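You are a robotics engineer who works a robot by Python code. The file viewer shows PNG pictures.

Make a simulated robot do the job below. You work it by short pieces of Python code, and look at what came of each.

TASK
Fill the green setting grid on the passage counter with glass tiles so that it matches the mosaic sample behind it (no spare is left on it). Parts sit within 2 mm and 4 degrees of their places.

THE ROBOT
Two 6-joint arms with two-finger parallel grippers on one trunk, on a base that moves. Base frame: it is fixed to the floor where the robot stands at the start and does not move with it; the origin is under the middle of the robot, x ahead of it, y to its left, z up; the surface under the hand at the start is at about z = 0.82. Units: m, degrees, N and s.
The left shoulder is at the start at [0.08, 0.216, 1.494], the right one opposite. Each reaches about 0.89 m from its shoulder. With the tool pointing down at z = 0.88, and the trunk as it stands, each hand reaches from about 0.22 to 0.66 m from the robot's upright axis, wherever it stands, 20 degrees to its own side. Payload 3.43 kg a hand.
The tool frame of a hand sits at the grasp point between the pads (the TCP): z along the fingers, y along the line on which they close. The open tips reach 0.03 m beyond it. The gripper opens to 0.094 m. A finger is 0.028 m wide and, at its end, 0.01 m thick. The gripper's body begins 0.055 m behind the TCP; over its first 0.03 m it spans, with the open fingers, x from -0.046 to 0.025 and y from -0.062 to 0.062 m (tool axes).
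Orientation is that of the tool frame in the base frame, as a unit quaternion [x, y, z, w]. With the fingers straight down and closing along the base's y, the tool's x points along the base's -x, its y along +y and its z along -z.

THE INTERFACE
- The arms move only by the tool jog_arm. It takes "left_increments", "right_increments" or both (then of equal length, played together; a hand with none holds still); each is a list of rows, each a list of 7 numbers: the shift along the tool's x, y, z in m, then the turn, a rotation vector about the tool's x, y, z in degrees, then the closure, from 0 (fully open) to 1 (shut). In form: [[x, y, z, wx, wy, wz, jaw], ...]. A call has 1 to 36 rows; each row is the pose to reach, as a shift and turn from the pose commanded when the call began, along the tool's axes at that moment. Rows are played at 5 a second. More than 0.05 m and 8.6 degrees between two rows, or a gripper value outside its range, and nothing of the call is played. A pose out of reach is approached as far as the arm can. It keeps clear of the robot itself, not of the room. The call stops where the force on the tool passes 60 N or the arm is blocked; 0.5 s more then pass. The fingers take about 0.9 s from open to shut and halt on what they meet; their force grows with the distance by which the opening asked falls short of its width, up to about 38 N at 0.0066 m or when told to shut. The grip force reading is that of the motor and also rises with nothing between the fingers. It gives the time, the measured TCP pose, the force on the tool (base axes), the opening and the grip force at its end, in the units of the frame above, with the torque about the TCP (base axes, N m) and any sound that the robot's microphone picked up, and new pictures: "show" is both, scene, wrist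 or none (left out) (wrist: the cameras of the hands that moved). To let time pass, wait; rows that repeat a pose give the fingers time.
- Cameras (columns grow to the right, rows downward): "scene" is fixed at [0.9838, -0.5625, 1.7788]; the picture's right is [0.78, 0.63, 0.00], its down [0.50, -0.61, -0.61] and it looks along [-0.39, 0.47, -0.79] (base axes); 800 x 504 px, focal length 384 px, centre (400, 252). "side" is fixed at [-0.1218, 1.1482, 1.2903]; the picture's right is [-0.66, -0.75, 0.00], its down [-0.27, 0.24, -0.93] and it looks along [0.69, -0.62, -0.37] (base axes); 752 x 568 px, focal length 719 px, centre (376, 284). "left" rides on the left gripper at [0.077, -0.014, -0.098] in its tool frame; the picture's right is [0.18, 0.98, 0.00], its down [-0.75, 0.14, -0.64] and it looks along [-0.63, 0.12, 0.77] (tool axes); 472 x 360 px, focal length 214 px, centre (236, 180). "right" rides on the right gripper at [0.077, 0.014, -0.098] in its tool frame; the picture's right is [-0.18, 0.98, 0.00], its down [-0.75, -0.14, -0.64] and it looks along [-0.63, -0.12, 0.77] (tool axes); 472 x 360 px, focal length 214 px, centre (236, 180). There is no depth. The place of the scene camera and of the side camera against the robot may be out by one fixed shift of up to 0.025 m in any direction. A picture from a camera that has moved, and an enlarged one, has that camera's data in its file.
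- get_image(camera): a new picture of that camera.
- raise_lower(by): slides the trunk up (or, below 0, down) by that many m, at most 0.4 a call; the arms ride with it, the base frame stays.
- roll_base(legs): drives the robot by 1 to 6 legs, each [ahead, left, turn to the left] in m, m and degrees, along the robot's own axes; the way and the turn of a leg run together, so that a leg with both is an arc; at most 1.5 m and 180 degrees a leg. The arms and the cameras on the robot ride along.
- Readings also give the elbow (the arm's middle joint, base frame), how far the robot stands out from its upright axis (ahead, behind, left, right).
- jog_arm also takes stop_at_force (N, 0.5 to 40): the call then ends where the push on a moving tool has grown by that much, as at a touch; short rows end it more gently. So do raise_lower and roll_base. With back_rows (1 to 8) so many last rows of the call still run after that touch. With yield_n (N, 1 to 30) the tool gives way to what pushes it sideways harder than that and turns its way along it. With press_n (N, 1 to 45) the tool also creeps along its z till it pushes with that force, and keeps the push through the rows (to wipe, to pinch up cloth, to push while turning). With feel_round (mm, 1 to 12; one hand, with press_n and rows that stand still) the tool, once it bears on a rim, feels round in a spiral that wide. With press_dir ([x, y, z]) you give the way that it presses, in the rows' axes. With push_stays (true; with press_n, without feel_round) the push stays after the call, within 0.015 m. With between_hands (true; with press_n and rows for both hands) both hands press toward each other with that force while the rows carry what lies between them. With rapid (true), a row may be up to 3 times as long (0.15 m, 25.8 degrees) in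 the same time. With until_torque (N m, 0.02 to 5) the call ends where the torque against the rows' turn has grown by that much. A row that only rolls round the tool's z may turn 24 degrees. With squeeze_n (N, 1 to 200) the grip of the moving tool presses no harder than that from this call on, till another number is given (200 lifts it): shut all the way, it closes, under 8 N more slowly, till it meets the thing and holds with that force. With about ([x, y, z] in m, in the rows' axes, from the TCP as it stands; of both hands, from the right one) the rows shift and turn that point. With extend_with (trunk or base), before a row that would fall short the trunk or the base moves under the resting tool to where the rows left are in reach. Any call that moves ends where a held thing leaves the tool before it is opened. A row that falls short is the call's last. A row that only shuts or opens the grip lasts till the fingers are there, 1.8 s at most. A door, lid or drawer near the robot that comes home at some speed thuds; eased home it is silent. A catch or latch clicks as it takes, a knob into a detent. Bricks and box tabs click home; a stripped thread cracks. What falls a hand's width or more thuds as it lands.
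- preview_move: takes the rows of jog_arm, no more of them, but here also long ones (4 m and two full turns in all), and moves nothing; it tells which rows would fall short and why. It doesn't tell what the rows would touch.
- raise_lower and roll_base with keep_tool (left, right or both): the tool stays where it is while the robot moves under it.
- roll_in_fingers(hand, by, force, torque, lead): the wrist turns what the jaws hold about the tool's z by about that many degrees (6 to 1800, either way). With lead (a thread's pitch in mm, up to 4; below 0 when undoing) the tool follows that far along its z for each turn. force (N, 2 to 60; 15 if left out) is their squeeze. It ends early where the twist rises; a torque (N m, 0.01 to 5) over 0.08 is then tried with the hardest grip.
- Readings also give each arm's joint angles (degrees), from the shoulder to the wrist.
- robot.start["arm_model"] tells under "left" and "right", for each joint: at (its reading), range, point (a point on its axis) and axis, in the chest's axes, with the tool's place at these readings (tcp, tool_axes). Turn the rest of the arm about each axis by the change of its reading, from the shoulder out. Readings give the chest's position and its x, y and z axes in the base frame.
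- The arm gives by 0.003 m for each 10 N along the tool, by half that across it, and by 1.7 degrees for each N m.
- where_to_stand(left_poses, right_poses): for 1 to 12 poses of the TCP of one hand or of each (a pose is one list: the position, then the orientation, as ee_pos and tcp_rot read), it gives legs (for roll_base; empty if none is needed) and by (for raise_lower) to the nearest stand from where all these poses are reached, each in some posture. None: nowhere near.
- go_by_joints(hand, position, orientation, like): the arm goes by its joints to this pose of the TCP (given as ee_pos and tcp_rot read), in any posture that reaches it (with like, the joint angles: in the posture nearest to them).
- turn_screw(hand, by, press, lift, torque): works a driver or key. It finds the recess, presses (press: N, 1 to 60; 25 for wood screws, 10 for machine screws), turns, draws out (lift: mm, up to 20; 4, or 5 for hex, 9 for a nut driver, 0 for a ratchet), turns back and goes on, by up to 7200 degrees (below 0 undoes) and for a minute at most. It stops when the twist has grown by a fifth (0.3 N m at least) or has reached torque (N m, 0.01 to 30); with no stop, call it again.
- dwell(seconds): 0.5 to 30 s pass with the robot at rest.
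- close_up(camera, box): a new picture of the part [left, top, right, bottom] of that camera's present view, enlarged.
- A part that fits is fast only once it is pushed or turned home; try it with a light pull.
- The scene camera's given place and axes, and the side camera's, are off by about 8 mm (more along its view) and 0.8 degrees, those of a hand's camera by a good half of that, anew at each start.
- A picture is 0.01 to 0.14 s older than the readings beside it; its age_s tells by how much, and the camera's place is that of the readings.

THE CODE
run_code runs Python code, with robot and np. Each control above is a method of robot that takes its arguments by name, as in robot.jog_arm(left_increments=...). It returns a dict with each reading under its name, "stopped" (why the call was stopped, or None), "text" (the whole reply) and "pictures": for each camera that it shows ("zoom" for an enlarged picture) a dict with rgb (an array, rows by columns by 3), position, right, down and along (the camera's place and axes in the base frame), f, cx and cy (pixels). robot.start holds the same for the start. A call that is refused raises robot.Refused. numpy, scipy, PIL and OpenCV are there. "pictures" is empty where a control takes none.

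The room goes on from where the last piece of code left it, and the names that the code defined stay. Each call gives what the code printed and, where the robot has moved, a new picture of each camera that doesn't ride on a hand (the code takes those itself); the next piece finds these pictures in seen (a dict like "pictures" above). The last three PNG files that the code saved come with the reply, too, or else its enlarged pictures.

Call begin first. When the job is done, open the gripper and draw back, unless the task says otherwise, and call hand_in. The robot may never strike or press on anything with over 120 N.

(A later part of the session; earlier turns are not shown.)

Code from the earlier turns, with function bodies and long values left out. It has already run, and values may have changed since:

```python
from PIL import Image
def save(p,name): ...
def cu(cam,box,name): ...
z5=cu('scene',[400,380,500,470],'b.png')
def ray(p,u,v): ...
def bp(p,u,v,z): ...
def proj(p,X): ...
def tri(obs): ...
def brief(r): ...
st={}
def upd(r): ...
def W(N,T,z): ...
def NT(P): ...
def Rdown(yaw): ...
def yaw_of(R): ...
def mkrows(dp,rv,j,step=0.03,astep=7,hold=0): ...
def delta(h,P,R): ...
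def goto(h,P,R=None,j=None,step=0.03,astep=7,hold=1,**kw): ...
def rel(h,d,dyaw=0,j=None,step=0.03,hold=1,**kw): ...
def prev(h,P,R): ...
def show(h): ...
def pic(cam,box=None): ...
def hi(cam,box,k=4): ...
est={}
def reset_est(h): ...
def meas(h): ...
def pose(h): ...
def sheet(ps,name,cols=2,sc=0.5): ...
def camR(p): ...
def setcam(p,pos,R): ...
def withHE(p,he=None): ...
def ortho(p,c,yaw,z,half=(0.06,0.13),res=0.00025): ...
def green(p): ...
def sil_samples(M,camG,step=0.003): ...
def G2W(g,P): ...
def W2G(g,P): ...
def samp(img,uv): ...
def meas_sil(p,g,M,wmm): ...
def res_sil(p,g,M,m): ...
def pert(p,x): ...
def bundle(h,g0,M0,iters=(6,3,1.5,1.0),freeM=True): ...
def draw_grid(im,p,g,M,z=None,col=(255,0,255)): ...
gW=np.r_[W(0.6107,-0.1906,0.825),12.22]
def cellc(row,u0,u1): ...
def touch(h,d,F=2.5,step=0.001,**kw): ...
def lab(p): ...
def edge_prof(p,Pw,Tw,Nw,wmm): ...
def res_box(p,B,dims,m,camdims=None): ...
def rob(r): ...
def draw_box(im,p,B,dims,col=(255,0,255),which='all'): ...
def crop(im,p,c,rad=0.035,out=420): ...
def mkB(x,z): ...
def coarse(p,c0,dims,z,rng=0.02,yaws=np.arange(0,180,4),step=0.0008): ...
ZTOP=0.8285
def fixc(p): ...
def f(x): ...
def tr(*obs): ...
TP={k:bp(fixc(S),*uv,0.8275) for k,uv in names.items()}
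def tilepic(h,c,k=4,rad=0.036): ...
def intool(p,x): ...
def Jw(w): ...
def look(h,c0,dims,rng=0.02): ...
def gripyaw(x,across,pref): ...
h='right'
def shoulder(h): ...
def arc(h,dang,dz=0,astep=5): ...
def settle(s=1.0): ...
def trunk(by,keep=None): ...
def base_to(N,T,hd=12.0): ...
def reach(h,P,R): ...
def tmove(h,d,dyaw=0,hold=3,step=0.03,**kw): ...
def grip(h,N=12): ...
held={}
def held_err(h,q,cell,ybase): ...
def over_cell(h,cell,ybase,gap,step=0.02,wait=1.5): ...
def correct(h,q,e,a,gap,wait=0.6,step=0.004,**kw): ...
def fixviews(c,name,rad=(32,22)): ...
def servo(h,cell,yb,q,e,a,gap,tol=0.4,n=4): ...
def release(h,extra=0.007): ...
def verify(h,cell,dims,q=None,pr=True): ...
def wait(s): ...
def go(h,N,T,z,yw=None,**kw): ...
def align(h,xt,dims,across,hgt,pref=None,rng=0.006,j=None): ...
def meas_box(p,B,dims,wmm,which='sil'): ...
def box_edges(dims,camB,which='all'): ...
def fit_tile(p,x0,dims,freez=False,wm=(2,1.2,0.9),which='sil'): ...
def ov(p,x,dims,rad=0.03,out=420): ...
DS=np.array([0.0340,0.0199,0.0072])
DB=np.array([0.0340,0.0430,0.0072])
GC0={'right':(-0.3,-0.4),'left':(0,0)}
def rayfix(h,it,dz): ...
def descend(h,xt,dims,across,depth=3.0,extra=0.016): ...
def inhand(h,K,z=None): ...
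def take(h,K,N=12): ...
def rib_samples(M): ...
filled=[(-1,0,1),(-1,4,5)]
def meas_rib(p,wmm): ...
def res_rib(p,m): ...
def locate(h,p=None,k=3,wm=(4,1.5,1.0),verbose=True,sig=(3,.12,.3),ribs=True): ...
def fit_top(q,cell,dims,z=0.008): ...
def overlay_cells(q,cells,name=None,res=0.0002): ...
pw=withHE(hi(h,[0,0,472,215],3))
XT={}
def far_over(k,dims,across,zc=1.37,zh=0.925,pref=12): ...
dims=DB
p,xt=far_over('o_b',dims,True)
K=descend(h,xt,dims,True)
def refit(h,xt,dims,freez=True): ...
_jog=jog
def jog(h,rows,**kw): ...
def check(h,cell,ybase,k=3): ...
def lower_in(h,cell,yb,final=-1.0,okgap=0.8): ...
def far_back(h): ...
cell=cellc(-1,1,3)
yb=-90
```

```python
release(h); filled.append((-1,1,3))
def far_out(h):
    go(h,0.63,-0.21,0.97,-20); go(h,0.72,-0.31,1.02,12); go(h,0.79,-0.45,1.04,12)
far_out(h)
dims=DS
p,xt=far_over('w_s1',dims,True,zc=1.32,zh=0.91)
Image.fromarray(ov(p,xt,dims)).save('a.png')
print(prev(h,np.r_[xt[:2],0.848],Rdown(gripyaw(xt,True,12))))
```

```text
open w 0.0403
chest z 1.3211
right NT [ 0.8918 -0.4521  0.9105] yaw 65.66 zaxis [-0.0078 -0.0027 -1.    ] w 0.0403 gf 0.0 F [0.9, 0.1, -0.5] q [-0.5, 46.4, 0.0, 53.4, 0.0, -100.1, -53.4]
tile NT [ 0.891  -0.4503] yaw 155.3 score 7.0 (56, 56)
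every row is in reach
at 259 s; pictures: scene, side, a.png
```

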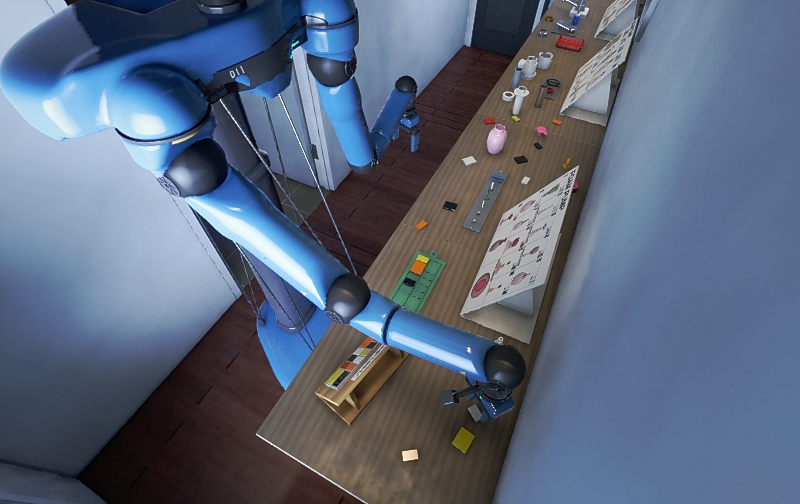

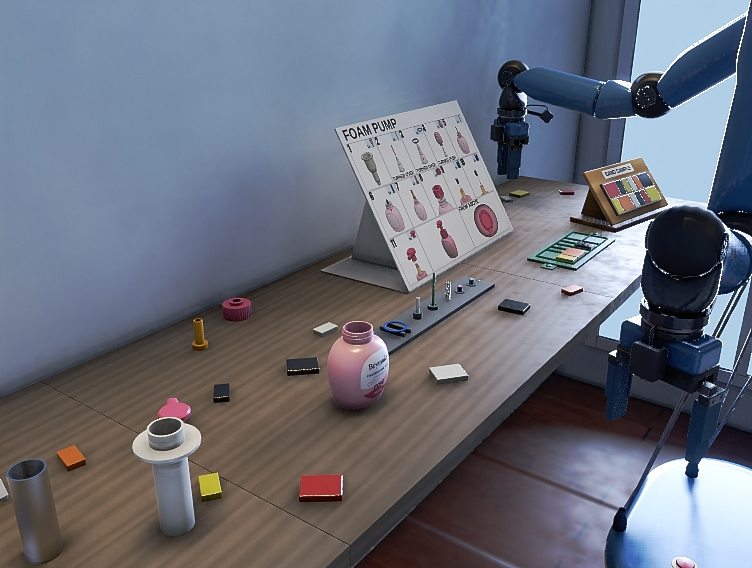

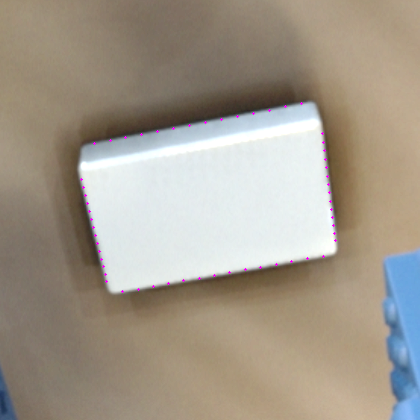

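```python
K=descend(h,xt,dims,True); take(h,K); show(h)
```

```text
tile NT [ 0.8907 -0.4499] yaw 155.1 score 6.5 (56, 56)
 in tool [ 0.1   0.62 34.5  -0.31]
tile NT [ 0.8904 -0.4504] yaw 155.3 score 6.1 (56, 56)
 in tool [ 0.7  -0.08  7.65  0.08]
  (touch)
 refit in tool [ 0.14 -0.38 -8.24  0.14] (56, 56) ztop 0.8276 read z 0.8494
 bias 0.24
 refit in tool [-0.44 -0.06 -4.53 -0.37] (56, 56) ztop 0.8291 read z 0.8549
 refit in tool [-0.38  0.05 -2.82 -0.36] (56, 56) ztop 0.8288 read z 0.8561
 refit in tool [ 0.23 -0.75 -3.19 -0.34] (56, 56) ztop 0.8283 read z 0.8540
 before grip [ 0.09 -0.77 -2.96 -0.34]
grip w 0.0331 gf 10.1 F [0.8, 0.8, 0.3]
 in hand [ 0.56 -0.3  -2.96 -0.69] res by edge [np.float64(-0.06), np.float64(0.06)] 28 28 w 0.0331
right NT [ 0.8898 -0.4493  0.8923] yaw 65.83 zaxis [ 0.0083  0.0003 -1.    ] w 0.0331 gf 10.2 F [0.4, -0.4, 0.2] q [-0.8, 45.2, 0.0, 52.6, 0.0, -97.2, -53.1]
at 280 s; pictures: scene, side, a.png
```

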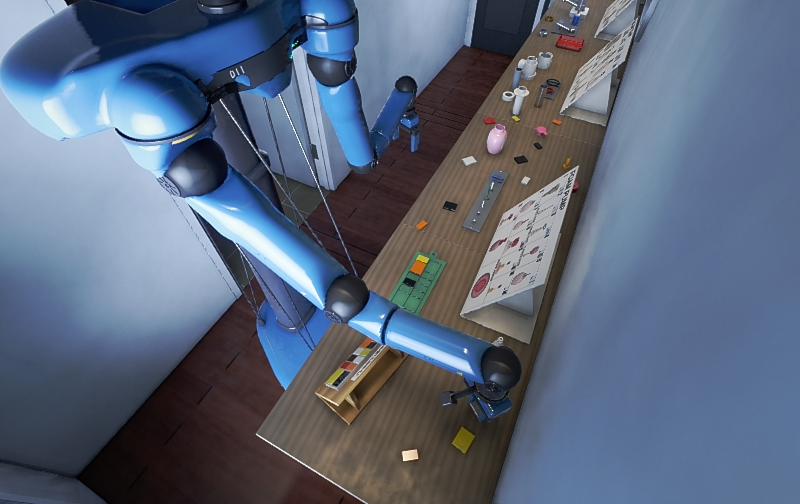

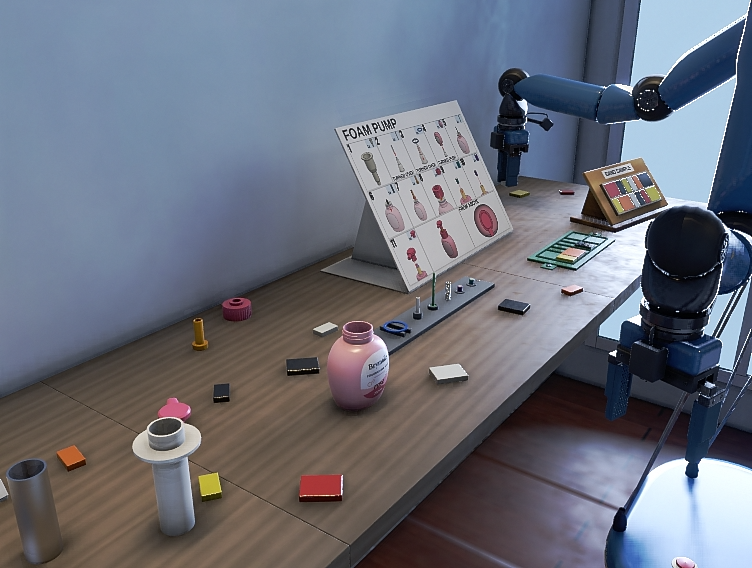

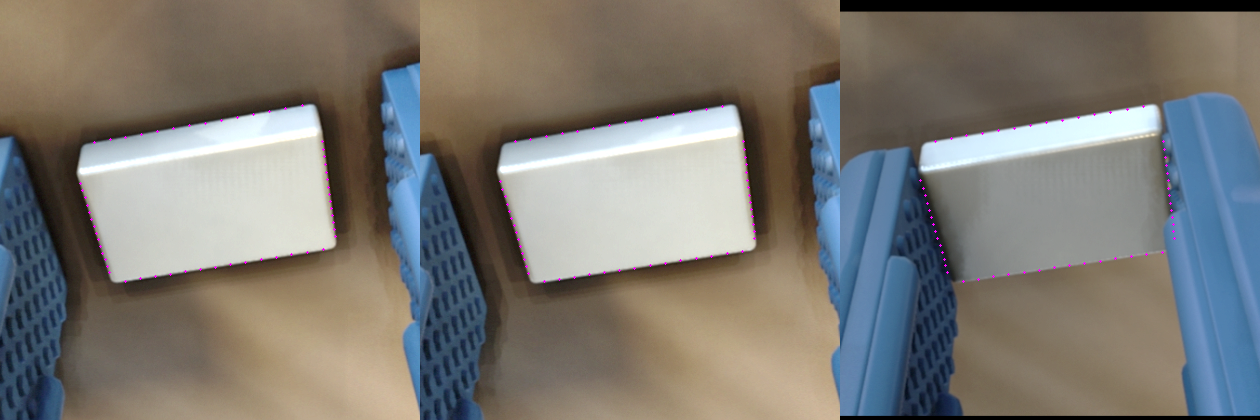

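```python
held[h]=np.array([0.45,-0.3,-2.96,-0.5])
far_back(h)
cell=cellc(-1,3,4); yb=-90
over_cell(h,cell,yb,0.03); out,_=inhand(h,K)
if abs(out[0]-held[h][0])<0.8: held[h][0]=(out[0]+held[h][0])/2
q,e,a=lower_in(h,cell,yb)
fixviews(G2W(gW,cell),'b.png')
```

```text
chest z 1.4918
 in hand [ 0.52 -0.3  -2.96 -0.65] res by edge [np.float64(-0.09), np.float64(0.08)] 28 28 w 0.0331
 err N -0.56 T 1.15 gap 29.94 yaw 0.27 sd 0.19 ribs 13 F [0.2, -0.6, 0.5]
 err N 0.14 T -0.27 gap 10.45 yaw -0.21 sd 0.22 ribs 9 F [0.9, -0.2, 0.5]
 err N 0.22 T 0.01 gap 6.12 yaw -0.20 sd 0.23 ribs 8 F [-0.3, -0.8, 0.3]
 err N 0.31 T 0.09 gap 5.53 yaw 0.31 sd 0.24 ribs 8 F [0.6, 0.1, 0.0]
  (touch)
 err N 0.16 T 0.32 gap 2.93 yaw 0.29 sd 0.23 ribs 9 F [-1.0, 0.4, 1.6]
  (touch)
 err N -0.13 T 0.21 gap 2.86 yaw -0.20 sd 0.23 ribs 8 F [0.0, -0.1, 2.7]
  (touch)
 err N -0.29 T 0.42 gap 3.07 yaw -0.20 sd 0.24 ribs 8 F [1.5, 0.5, 1.0]
 err N -0.67 T 0.16 gap 4.84 yaw 0.31 sd 0.23 ribs 8 F [-0.6, -0.3, -0.7]
 err N 0.30 T -0.26 gap 5.02 yaw -0.18 sd 0.23 ribs 8 F [1.0, 0.1, 1.1]
  (touch)
 err N 0.45 T -0.09 gap 2.90 yaw -0.12 sd 0.23 ribs 8 F [0.0, -0.1, 2.2]
  (touch)
 err N 0.34 T -0.04 gap 2.84 yaw -0.13 sd 0.23 ribs 8 F [-1.1, -0.1, 1.1]
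  (touch)
 err N 0.30 T -0.02 gap 2.85 yaw -0.13 sd 0.23 ribs 8 F [0.1, -0.7, 1.4]
 err N 0.67 T 0.29 gap 4.67 yaw -0.15 sd 0.23 ribs 8 F [0.3, 0.1, 0.6]
 err N -0.15 T 0.04 gap 5.45 yaw 0.33 sd 0.23 ribs 8 F [-0.5, 0.4, -0.1]
  (touch)
 err N -0.46 T -0.05 gap 2.89 yaw -0.16 sd 0.23 ribs 8 F [0.3, 0.0, 0.8]
  (touch)
 err N -0.42 T -0.00 gap 2.88 yaw -0.16 sd 0.23 ribs 8 F [-1.0, -1.2, 0.9]
  (touch)
 err N 0.07 T 0.03 gap 2.82 yaw -0.12 sd 0.23 ribs 8 F [0.2, 0.3, 0.3]
NOT SEATED
at 326 s; pictures: scene, side, b.png
```

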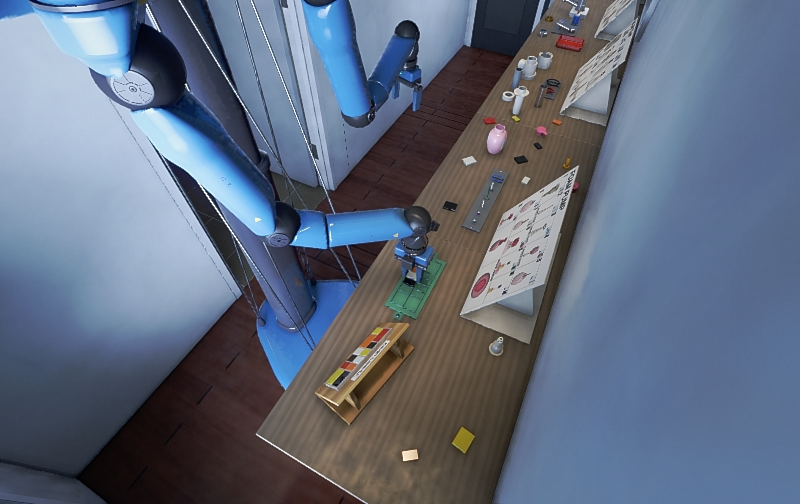

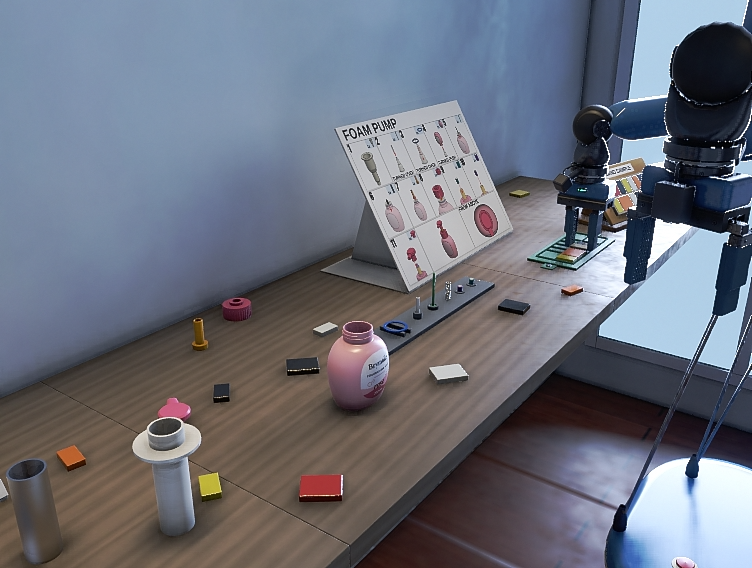

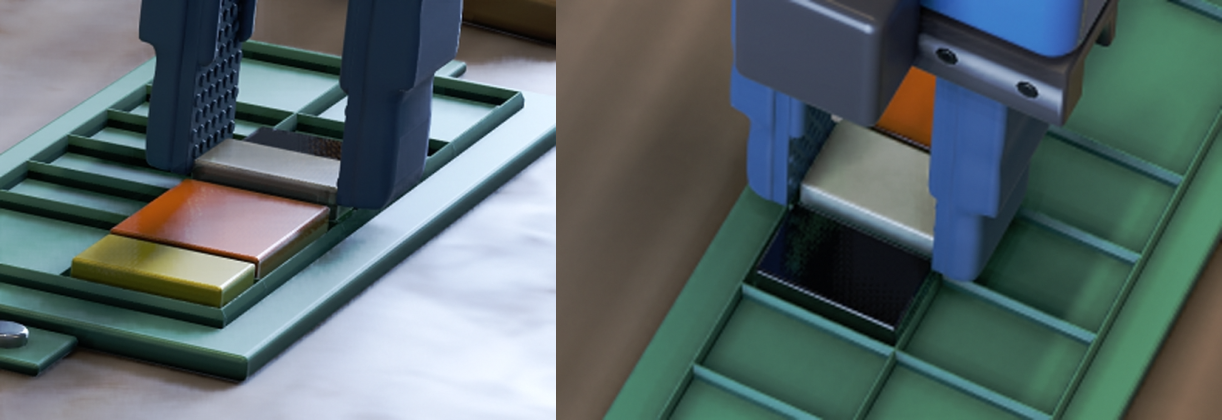

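```python
release(h); filled.append((-1,3,4))
fixviews(G2W(gW,cell),'b.png')
go(h,0.635,-0.19,0.95,22); wait(1.5)
q=locate(h,k=4); overlay_cells(q,filled,'a.png')
```

```text
open w 0.0401
 loc corr [ 0.21 -0.8  -1.1   0.02  0.01 -0.01] sd [0.22 0.22 0.08] n 101 rms 0.03 ribs 45 (np.float64(-0.0), np.float64(0.08))
at 335 s; pictures: scene, side, b.png, a.png
```

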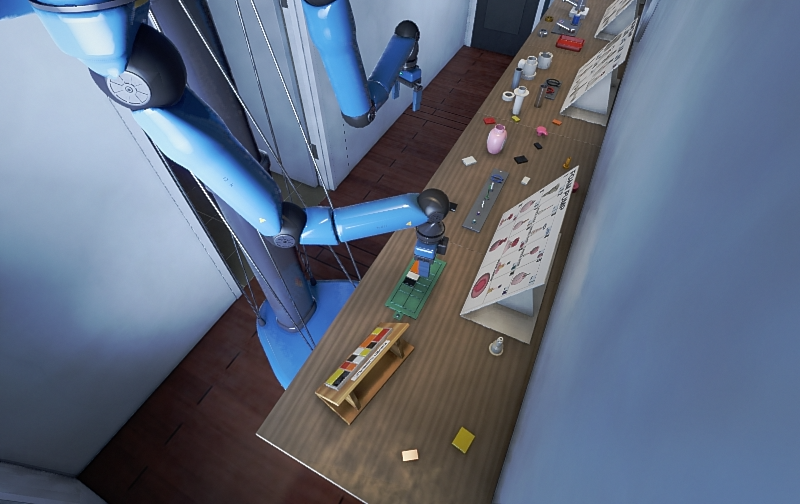

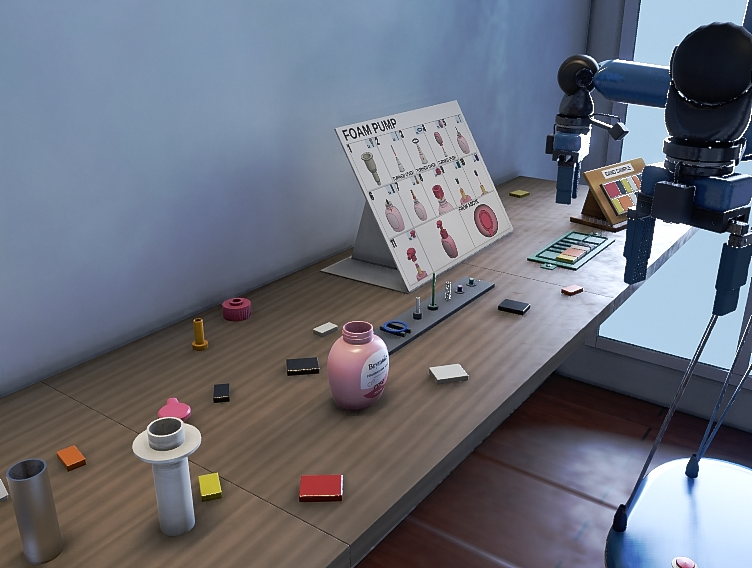

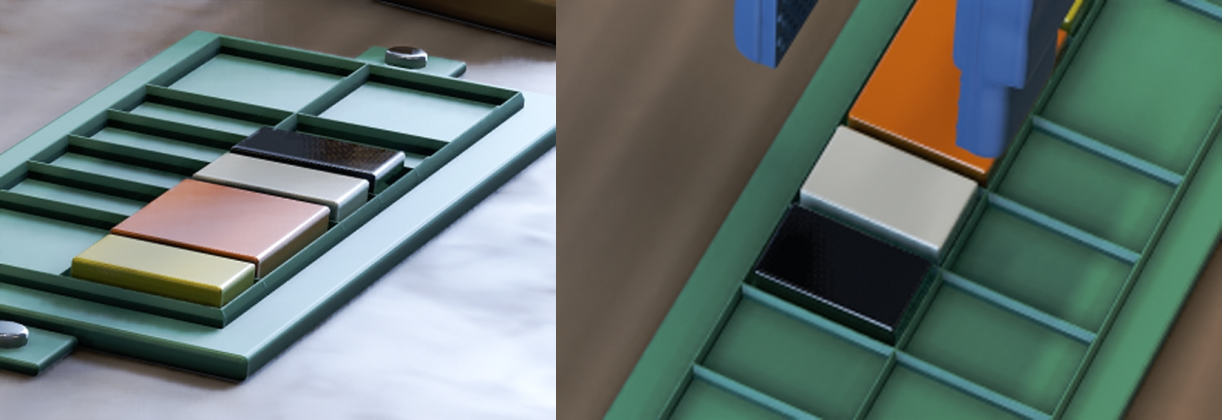

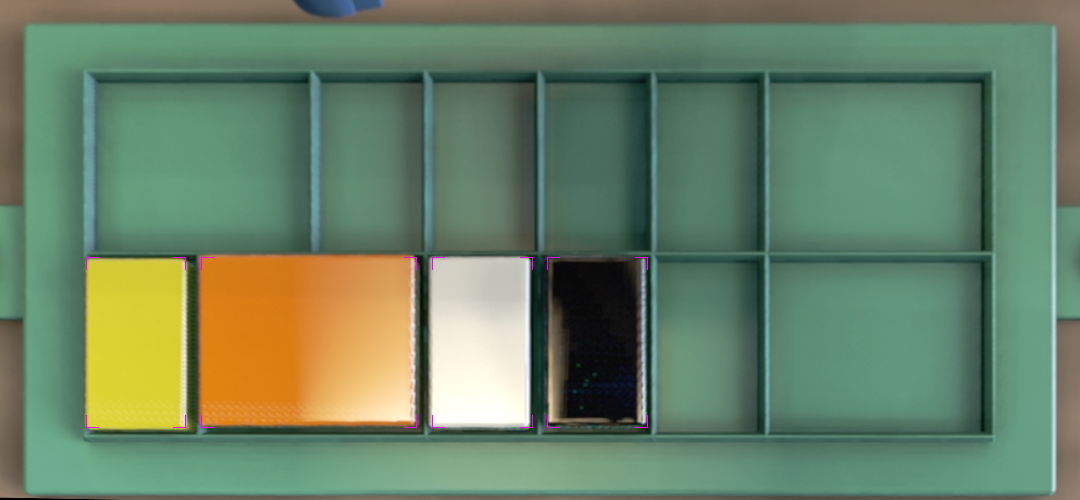

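```python
def descend(h,xt,dims,across,depth=3.0,extra=0.016,xoff=0.0):
    wd=dims[0] if across else dims[1]
    p,xt=align(h,xt,dims,across,0.035,j=Jw(wd+extra))
    p,xt=align(h,xt,dims,across,0.008); it=intool(p,xt)
    assert abs(it[1])<3.5 and abs(it[3])<2
    tmove(h,[it[0]-xoff,it[1],0],it[3]); 
    r=touch(h,0.020,3.0,0.001); wait(0.6); assert r['stopped']
    pa,xa=refit(h,xt,dims); it=intool(pa,xa); b=-8.0-it[2]
    print(' bias %.2f'%b); Image.fromarray(ov(pa,xa,dims)).save('a.png')
    assert abs(b)<1.6
    for i in range(6):
        it=rayfix(h,it,b)
        if i and abs(it[2]+depth)<0.3 and abs(it[0]-xoff)<1.0 and abs(it[1]-GC0[h][0])<0.8: break
        tmove(h,[it[0]-xoff,it[1]-GC0[h][0],(it[2]+depth)*(0.8 if i else 1)],it[3]-GC0[h][1]); wait(0.5)
        pb,xb=refit(h,xa,dims); it=intool(pb,xb)
    else: it=rayfix(h,it,b)
    print(' before grip',it.round(2))
    assert abs(it[2]+depth)<0.7
    return dict(it=it,b=b,x=xb,ims=[ov(pa,xa,dims),ov(pb,xb,dims)],dims=dims,across=across)
far_out(h)
dims=DS
p,xt=far_over('r_s',dims,True,zc=1.37,zh=0.92)
K=descend(h,xt,dims,True,xoff=2.5); take(h,K); show(h)
```

```text
chest z 1.3705
right NT [ 0.7953 -0.6031  0.9191] yaw -41.84 zaxis [-0.0012  0.0026 -1.    ] w 0.0401 gf 0.1 F [-0.2, -0.7, 0.2] q [16.0, 30.5, 0.0, 74.8, 0.1, -105.3, 37.7]
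tile NT [ 0.7944 -0.5999] yaw 47.0 score 6.1 (56, 55)
tile NT [ 0.795  -0.6002] yaw 47.0 score 5.8 (56, 56)
 in tool [ 0.5   0.6  34.8   0.04]
tile NT [ 0.7948 -0.6001] yaw 46.9 score 5.4 (56, 51)
 in tool [-0.18 -0.34  8.42 -0.07]
  (touch)
 refit in tool [ 1.65  0.61 -8.29  0.15] (56, 50) ztop 0.8279 read z 0.8496
 bias 0.29
 refit in tool [ 2.73 -0.81 -3.64 -0.47] (56, 51) ztop 0.8289 read z 0.8559
 refit in tool [ 2.62 -0.8  -3.47 -0.32] (56, 53) ztop 0.8292 read z 0.8559
 before grip [ 2.45 -0.83 -3.18 -0.32]
grip w 0.0333 gf 10.4 F [0.0, -0.1, 1.0]
 in hand [ 2.36 -0.3  -3.18 -0.44] res by edge [np.float64(0.06), np.float64(-0.03)] 28 25 w 0.0333
right NT [ 0.7969 -0.6029  0.8924] yaw -42.45 zaxis [-0.0037  0.0001 -1.    ] w 0.0333 gf 10.5 F [-0.4, 0.7, 0.6] q [15.9, 30.2, 0.0, 70.2, 0.1, -100.6, 38.5]
at 365 s; pictures: scene, side, a.png
```

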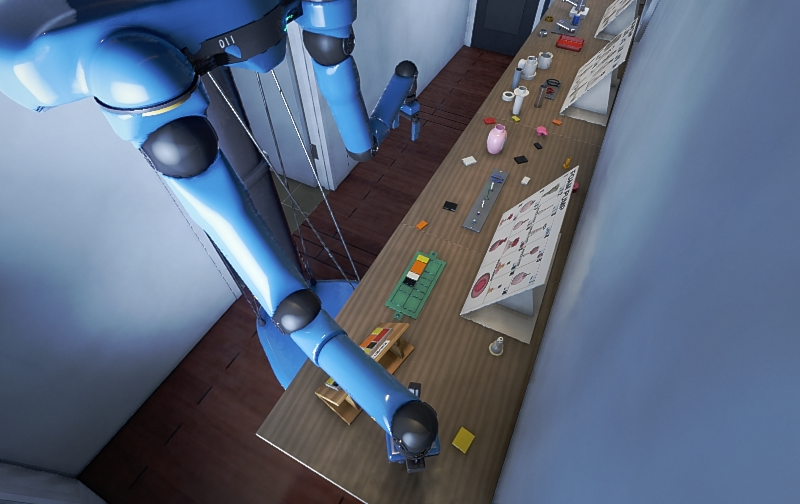

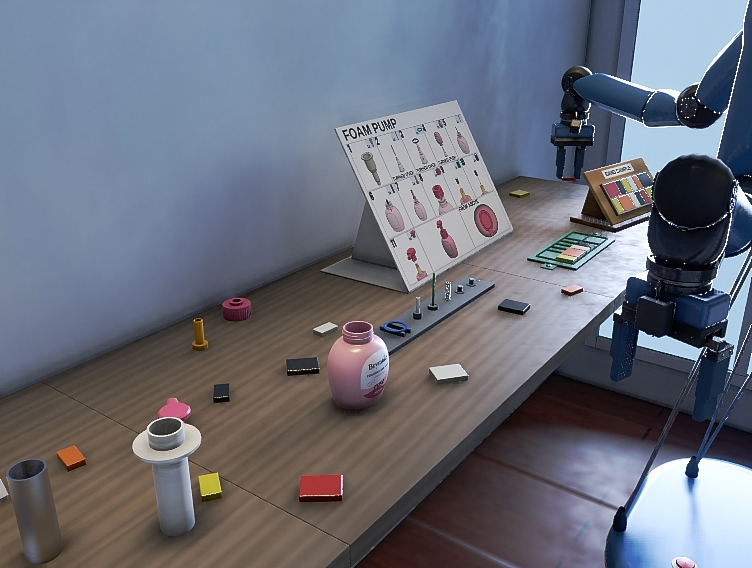

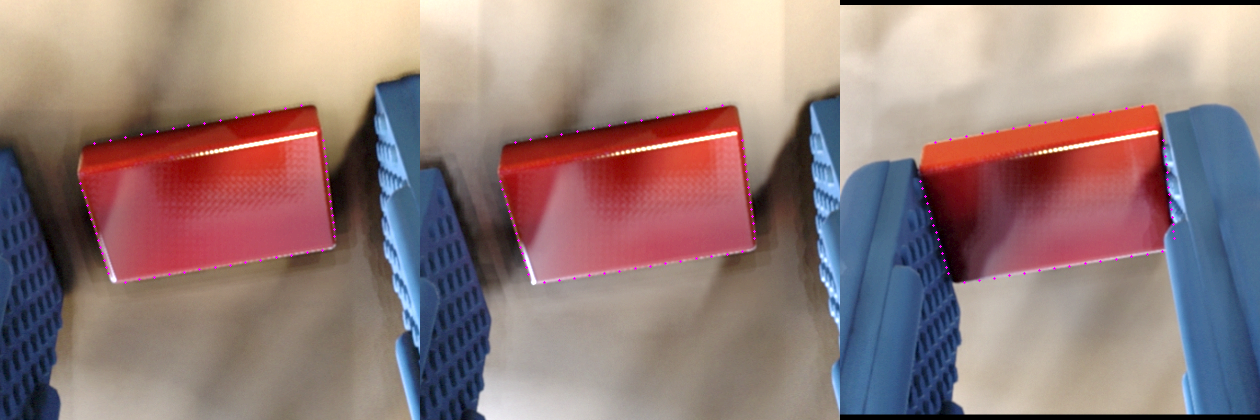

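```python
held[h]=np.array([2.35,-0.3,-3.18,-0.42])
far_back(h)
cell=cellc(-1,5,6); yb=-90
over_cell(h,cell,yb,0.03); out,_=inhand(h,K)
if abs(out[0]-held[h][0])<0.8: held[h][0]=(out[0]+held[h][0])/2
q,e,a=lower_in(h,cell,yb)
fixviews(G2W(gW,cell),'b.png')
```

```text
chest z 1.4921
 in hand [ 2.25 -0.3  -3.18 -0.11] res by edge [np.float64(0.01), np.float64(-0.01)] 28 28 w 0.0333
 err N -0.20 T -0.95 gap 30.22 yaw 0.50 sd 0.18 ribs 18 F [0.3, 1.4, 0.0]
 err N 0.61 T 0.30 gap 11.01 yaw 0.02 sd 0.18 ribs 17 F [-0.5, -0.1, 0.2]
 err N 0.34 T -0.19 gap 7.02 yaw 0.03 sd 0.18 ribs 14 F [-0.1, -0.2, 0.2]
 err N -0.50 T -0.48 gap 4.96 yaw 0.02 sd 0.18 ribs 13 F [0.0, 0.1, -0.4]
 err N -0.35 T -0.50 gap 4.64 yaw -0.45 sd 0.18 ribs 13 F [-0.4, -0.5, 0.1]
 err N -0.59 T 0.70 gap 5.15 yaw 0.04 sd 0.18 ribs 13 F [-0.5, 0.7, 0.0]
 err N -0.03 T -0.10 gap 4.84 yaw 0.04 sd 0.18 ribs 13 F [-0.5, -0.7, 0.1]
 err N 0.70 T 0.49 gap 2.86 yaw 0.03 sd 0.18 ribs 13 F [0.1, 0.3, -0.8]
  (touch)
 err N 0.30 T -0.13 gap -0.01 yaw 0.03 sd 0.18 ribs 13 F [-0.1, -0.3, 0.7]
at 395 s; pictures: scene, side, b.png
```

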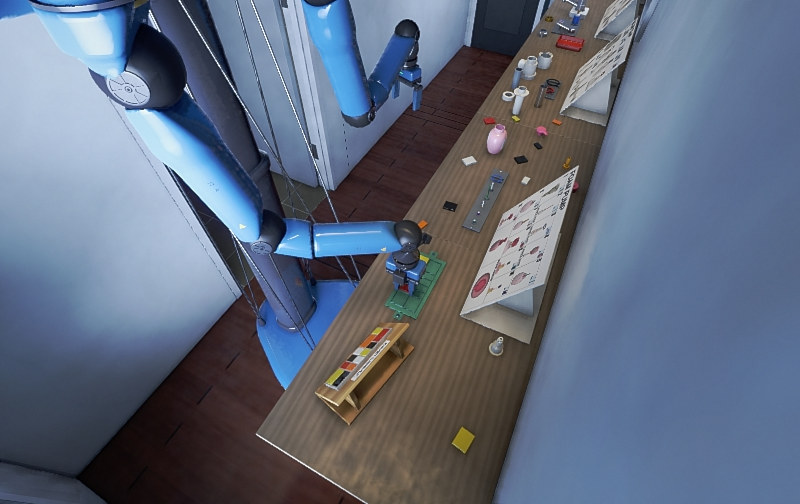

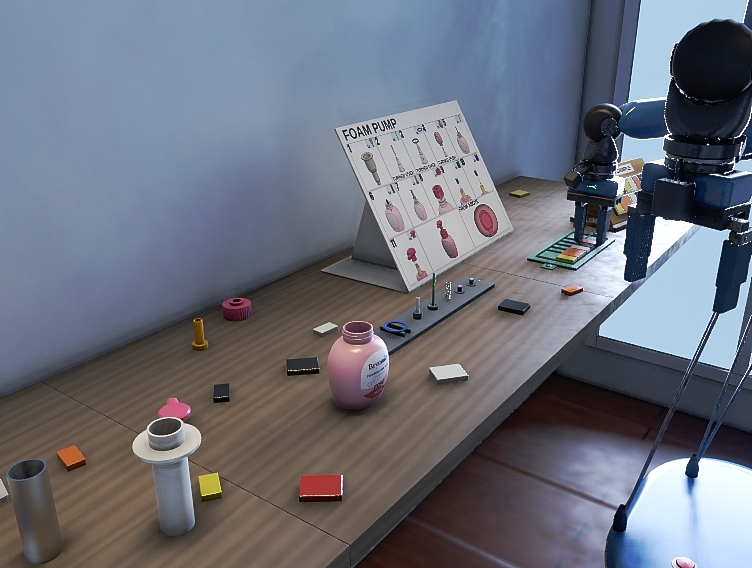

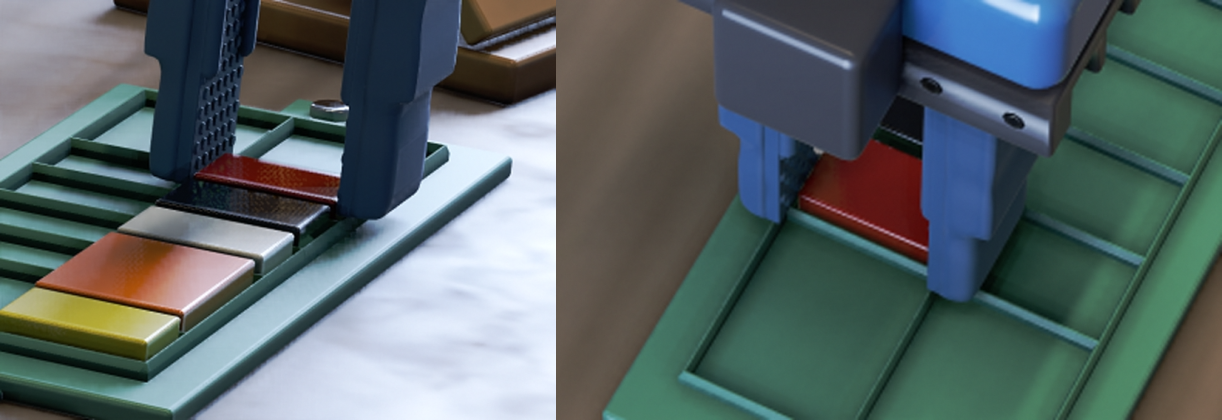

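```python
release(h); filled.append((-1,5,6))
far_out(h)
dims=DB
p,xt=far_over('y_b',dims,True,zc=1.32,zh=0.91,pref=40)
K=descend(h,xt,dims,True); take(h,K); show(h)
```

```text
open w 0.04
chest z 1.3211
right NT [ 0.886  -0.5202  0.9092] yaw 93.73 zaxis [-0.0013 -0.0043 -1.    ] w 0.04 gf 0.0 F [-0.8, -0.3, 0.3] q [5.8, 45.8, 0.0, 54.4, -0.2, -100.2, -87.8]
tile NT [ 0.8862 -0.5178] yaw 2.4 score 6.3 (56, 48)
tile NT [ 0.886 -0.517] yaw 2.4 score 6.4 (56, 56)
 in tool [-0.89  0.62 35.6  -0.  ]
tile NT [ 0.8874 -0.5166] yaw 2.4 score 6.2 (56, 56)
 in tool [-0.28 -1.52  7.83  0.01]
  (touch)
 refit in tool [-0.   -0.06 -8.15 -0.  ] (56, 56) ztop 0.8276 read z 0.8495
 bias 0.15
 refit in tool [ 0.36  0.46 -3.64 -0.49] (56, 56) ztop 0.8283 read z 0.8548
 refit in tool [-0.18 -0.14 -2.93 -0.49] (56, 56) ztop 0.8280 read z 0.8553
 before grip [-0.27 -0.15 -2.79 -0.49]
grip w 0.0335 gf 10.4 F [-1.1, 0.5, 1.1]
 in hand [ 0.08 -0.3  -2.79 -0.31] res by edge [np.float64(0.11), np.float64(-0.08)] 28 28 w 0.0335
right NT [ 0.8867 -0.5163  0.8924] yaw 92.87 zaxis [ 0.0035  0.0009 -1.    ] w 0.0335 gf 10.7 F [0.7, 0.6, -0.8] q [5.7, 45.8, 0.0, 51.4, 0.0, -96.9, -86.7]
at 430 s; pictures: scene, side, a.png
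```

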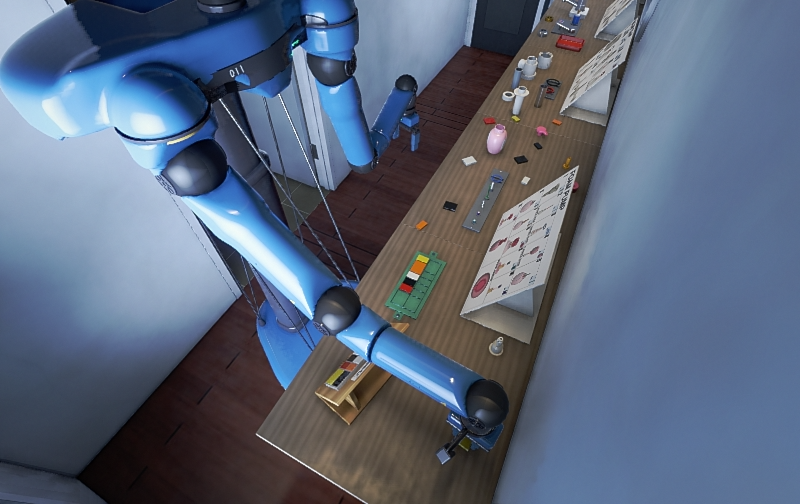

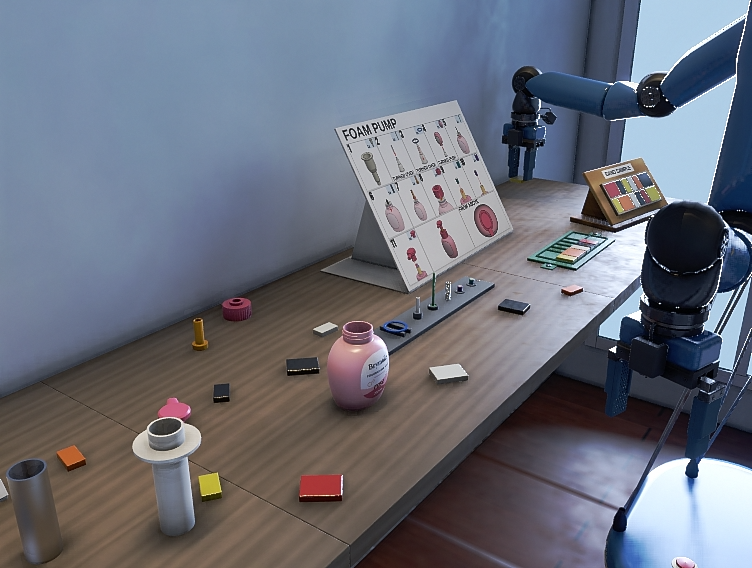

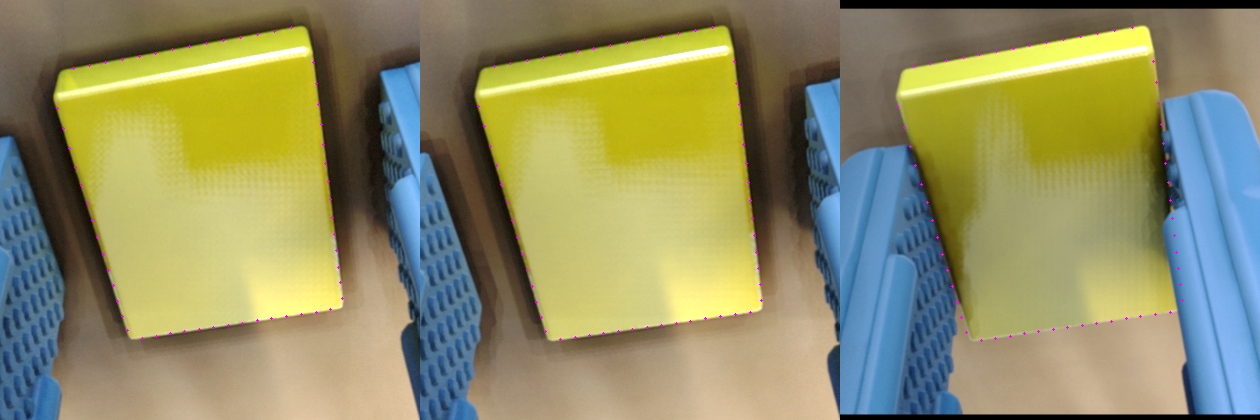

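```python
held[h]=np.array([0.05,-0.3,-2.79,-0.35])
far_back(h)
cell=cellc(-1,6,8); yb=-90
go(h,0.60,-0.22,0.93,-78,step=0.02)
over_cell(h,cell,yb,0.03); out,_=inhand(h,K)
if abs(out[0]-held[h][0])<0.8: held[h][0]=(out[0]+held[h][0])/2
q,e,a=lower_in(h,cell,yb)
fixviews(G2W(gW,cell),'b.png')
```

```text
chest z 1.4944
 in hand [-0.06 -0.3  -2.79 -0.36] res by edge [np.float64(0.04), np.float64(-0.04)] 28 28 w 0.0335
 err N -1.92 T 1.59 gap 30.61 yaw 0.10 sd 0.22 ribs 10 F [0.5, 0.4, 0.2]
 err N -0.45 T 0.16 gap 9.96 yaw 0.10 sd 0.19 ribs 9 F [0.1, 0.0, -0.5]
 err N 1.72 T -0.48 gap 6.01 yaw 0.10 sd 0.19 ribs 8 F [0.2, -0.7, -0.7]
 err N -0.13 T 0.26 gap 4.89 yaw 0.09 sd 0.19 ribs 8 F [0.2, -1.0, -0.1]
 err N -1.04 T -0.17 gap 3.50 yaw 0.07 sd 0.19 ribs 8 F [-1.0, -0.3, -0.3]
  (touch)
 err N -0.35 T 0.08 gap 0.76 yaw -0.45 sd 0.19 ribs 8 F [-0.3, -0.1, 1.2]
at 457 s; pictures: scene, side, b.png
```

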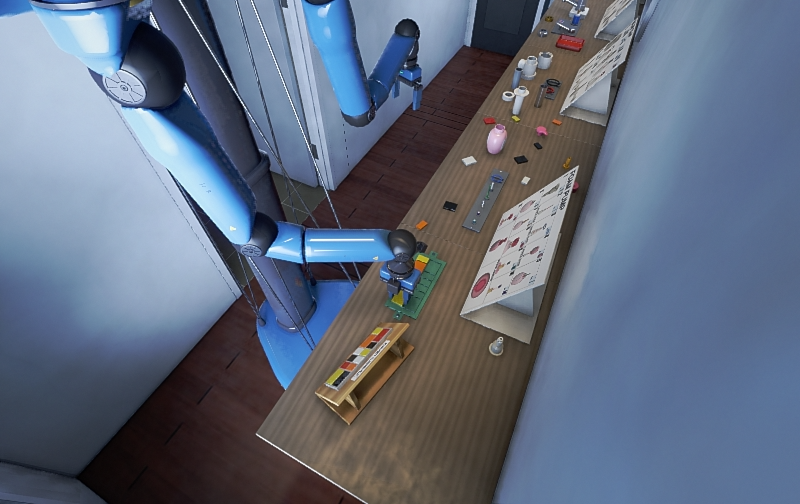

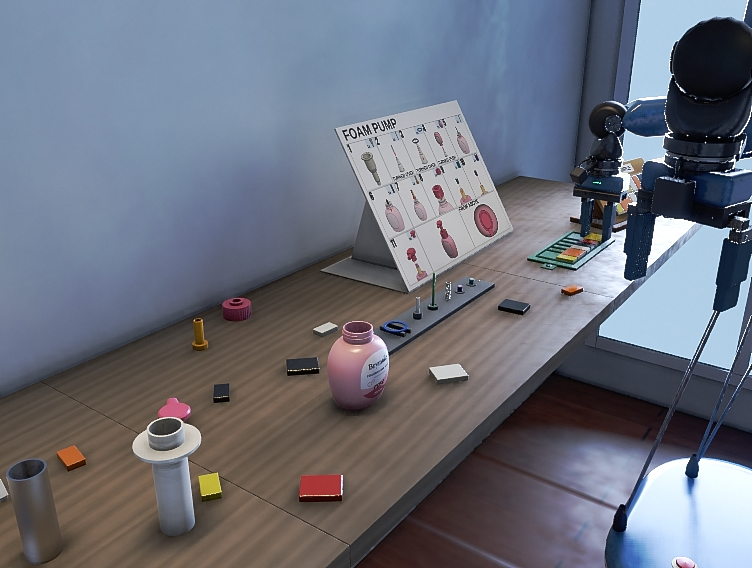

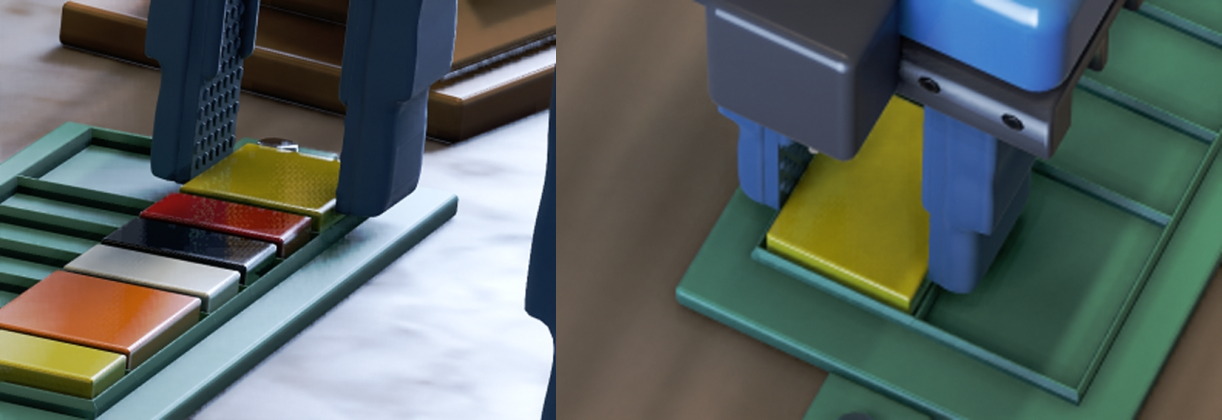

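```python
release(h); filled.append((-1,6,8))
go(h,0.635,-0.19,0.95,22); wait(1.5)
q=locate(h,k=4); overlay_cells(q,filled,'a.png')
go(h,0.66,-0.26,1.02,12)
base_to(0.17,-0.20)
s=shoulder('right'); d=NT(pose('right')[0])-NT(s); ang=np.degrees(np.arctan2(d[1],d[0])); print(ang,np.hypot(*d[:2]))
arc('right',-45); arc('right',-88-(ang-45)); wait(1); show('right')
h='left'
arc('left',-70); wait(1); show('left')
```

```text
open w 0.0403
 loc corr [ 0.14  0.2  -0.19  0.06 -0.01  0.03] sd [0.24 0.23 0.1 ] n 86 rms 0.03 ribs 35 (np.float64(-0.02), np.float64(0.07))
base [ 0.1684 -0.1982] 11.9
27.29265694830283 0.42132972338101954
right NT [ 0.2637 -0.8305  1.0189] yaw -102.75 zaxis [-0.0002 -0.0084 -1.    ] w 0.0403 gf 0.1 F [-0.1, 0.3, -0.4] q [87.9, 10.9, 0.0, 100.0, -0.2, -110.3, 26.7]
left NT [0.6247 0.1534 1.0303] yaw 14.03 zaxis [ 0.0027  0.004  -1.    ] w 0.0941 gf 0.1 F [0.0, 0.3, -0.2] q [20.0, 8.5, 0.0, 105.2, -0.1, -113.4, -17.8]
at 483 s; pictures: scene, side, a.png
```

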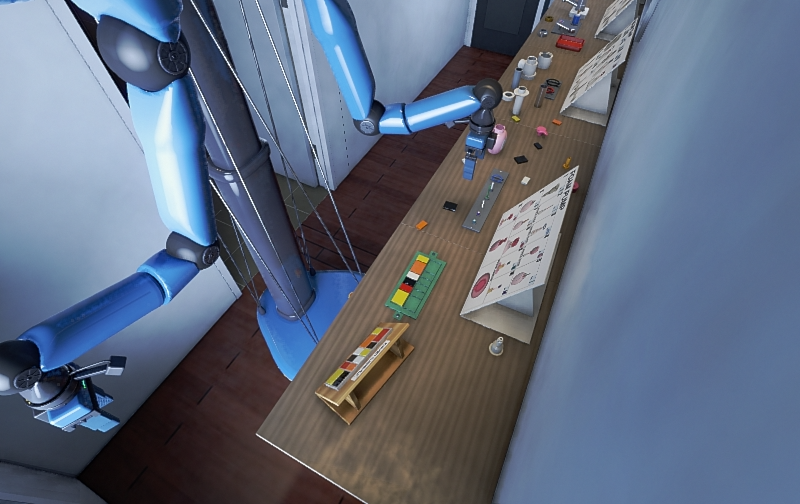

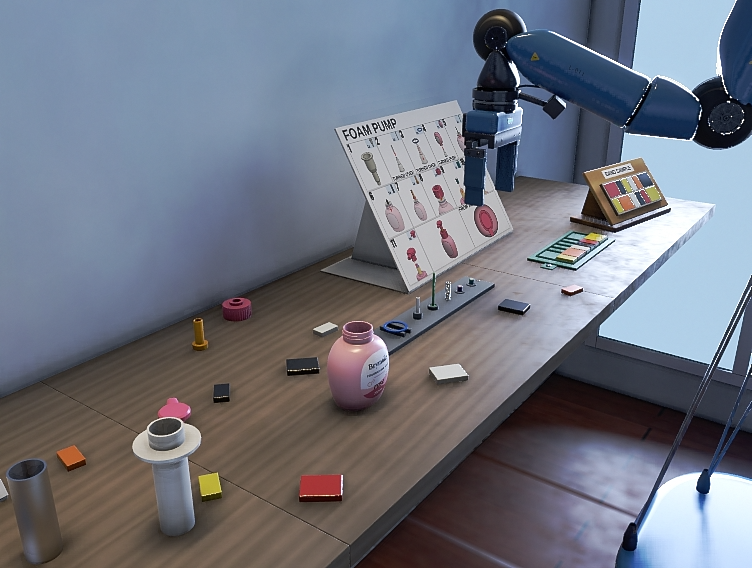

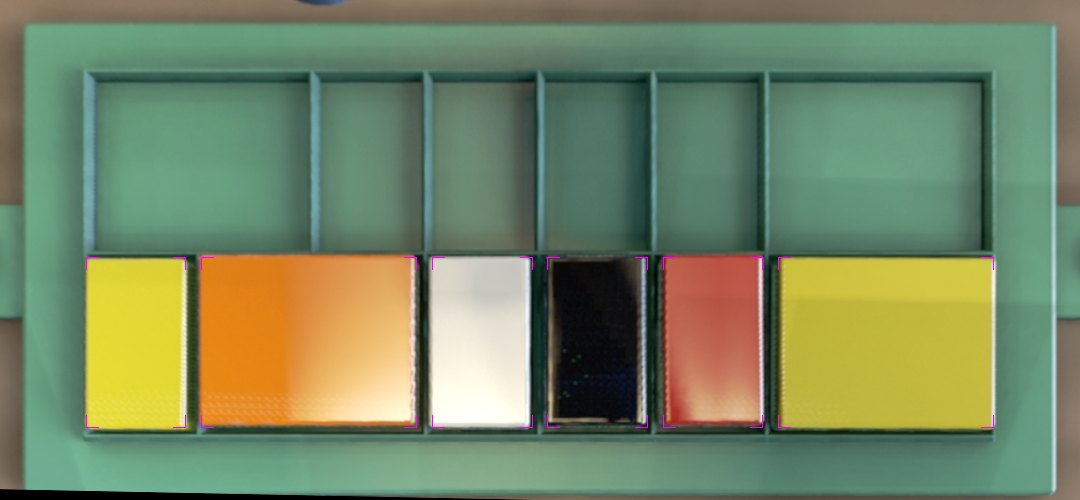

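```python
go(h,0.63,-0.10,0.96,12,j=1.0)
jog(h,[[0,0,0,0,0,0,1.0]]*3,squeeze_n=12)
held[h]=np.array([0,0,-8.0,0]); cell=cellc(1,0,2)+[0.0005,0,0]
over_cell(h,cell,0,0.03); q,e,a=check(h,cell,0); correct(h,q,e,a,11,wait=1.0); q,e,a=check(h,cell,0)
correct(h,q,e,a,9,step=0.001); q,e,a=check(h,cell,0)
if max(abs(e[0]),abs(e[1]))<1.3:
    r=touch(h,0.013,3,0.001); wait(0.8); q,e,a=check(h,cell,0); show(h)
    Image.fromarray(crop(q['rgb'],q,G2W(gW,cell),0.04,420)).save('c.png'); fixviews(G2W(gW,cell),'b.png')
```

```text
err N 0.68 T 0.21 gap 29.18 yaw -0.17 sd 0.14 ribs 25 F [-0.7, -0.5, 0.6]
 err N 0.51 T -0.42 gap 12.11 yaw -0.14 sd 0.13 ribs 24 F [-0.6, 0.2, -0.3]
 err N -0.43 T 0.85 gap 8.80 yaw -0.14 sd 0.13 ribs 23 F [0.0, 0.0, 0.2]
  (touch)
 err N -1.32 T 0.69 gap -0.74 yaw -0.14 sd 0.14 ribs 18 F [0.3, -0.1, 0.8]
left NT [ 0.6281 -0.1206  0.8553] yaw 12.17 zaxis [ 0.  0. -1.] w 0.0 gf 27.2 F [0.3, -0.1, 0.8] q [-20.0, 8.8, 0.0, 73.1, 0.0, -81.9, 20.4]
at 497 s; pictures: scene, side, c.png, b.png
```

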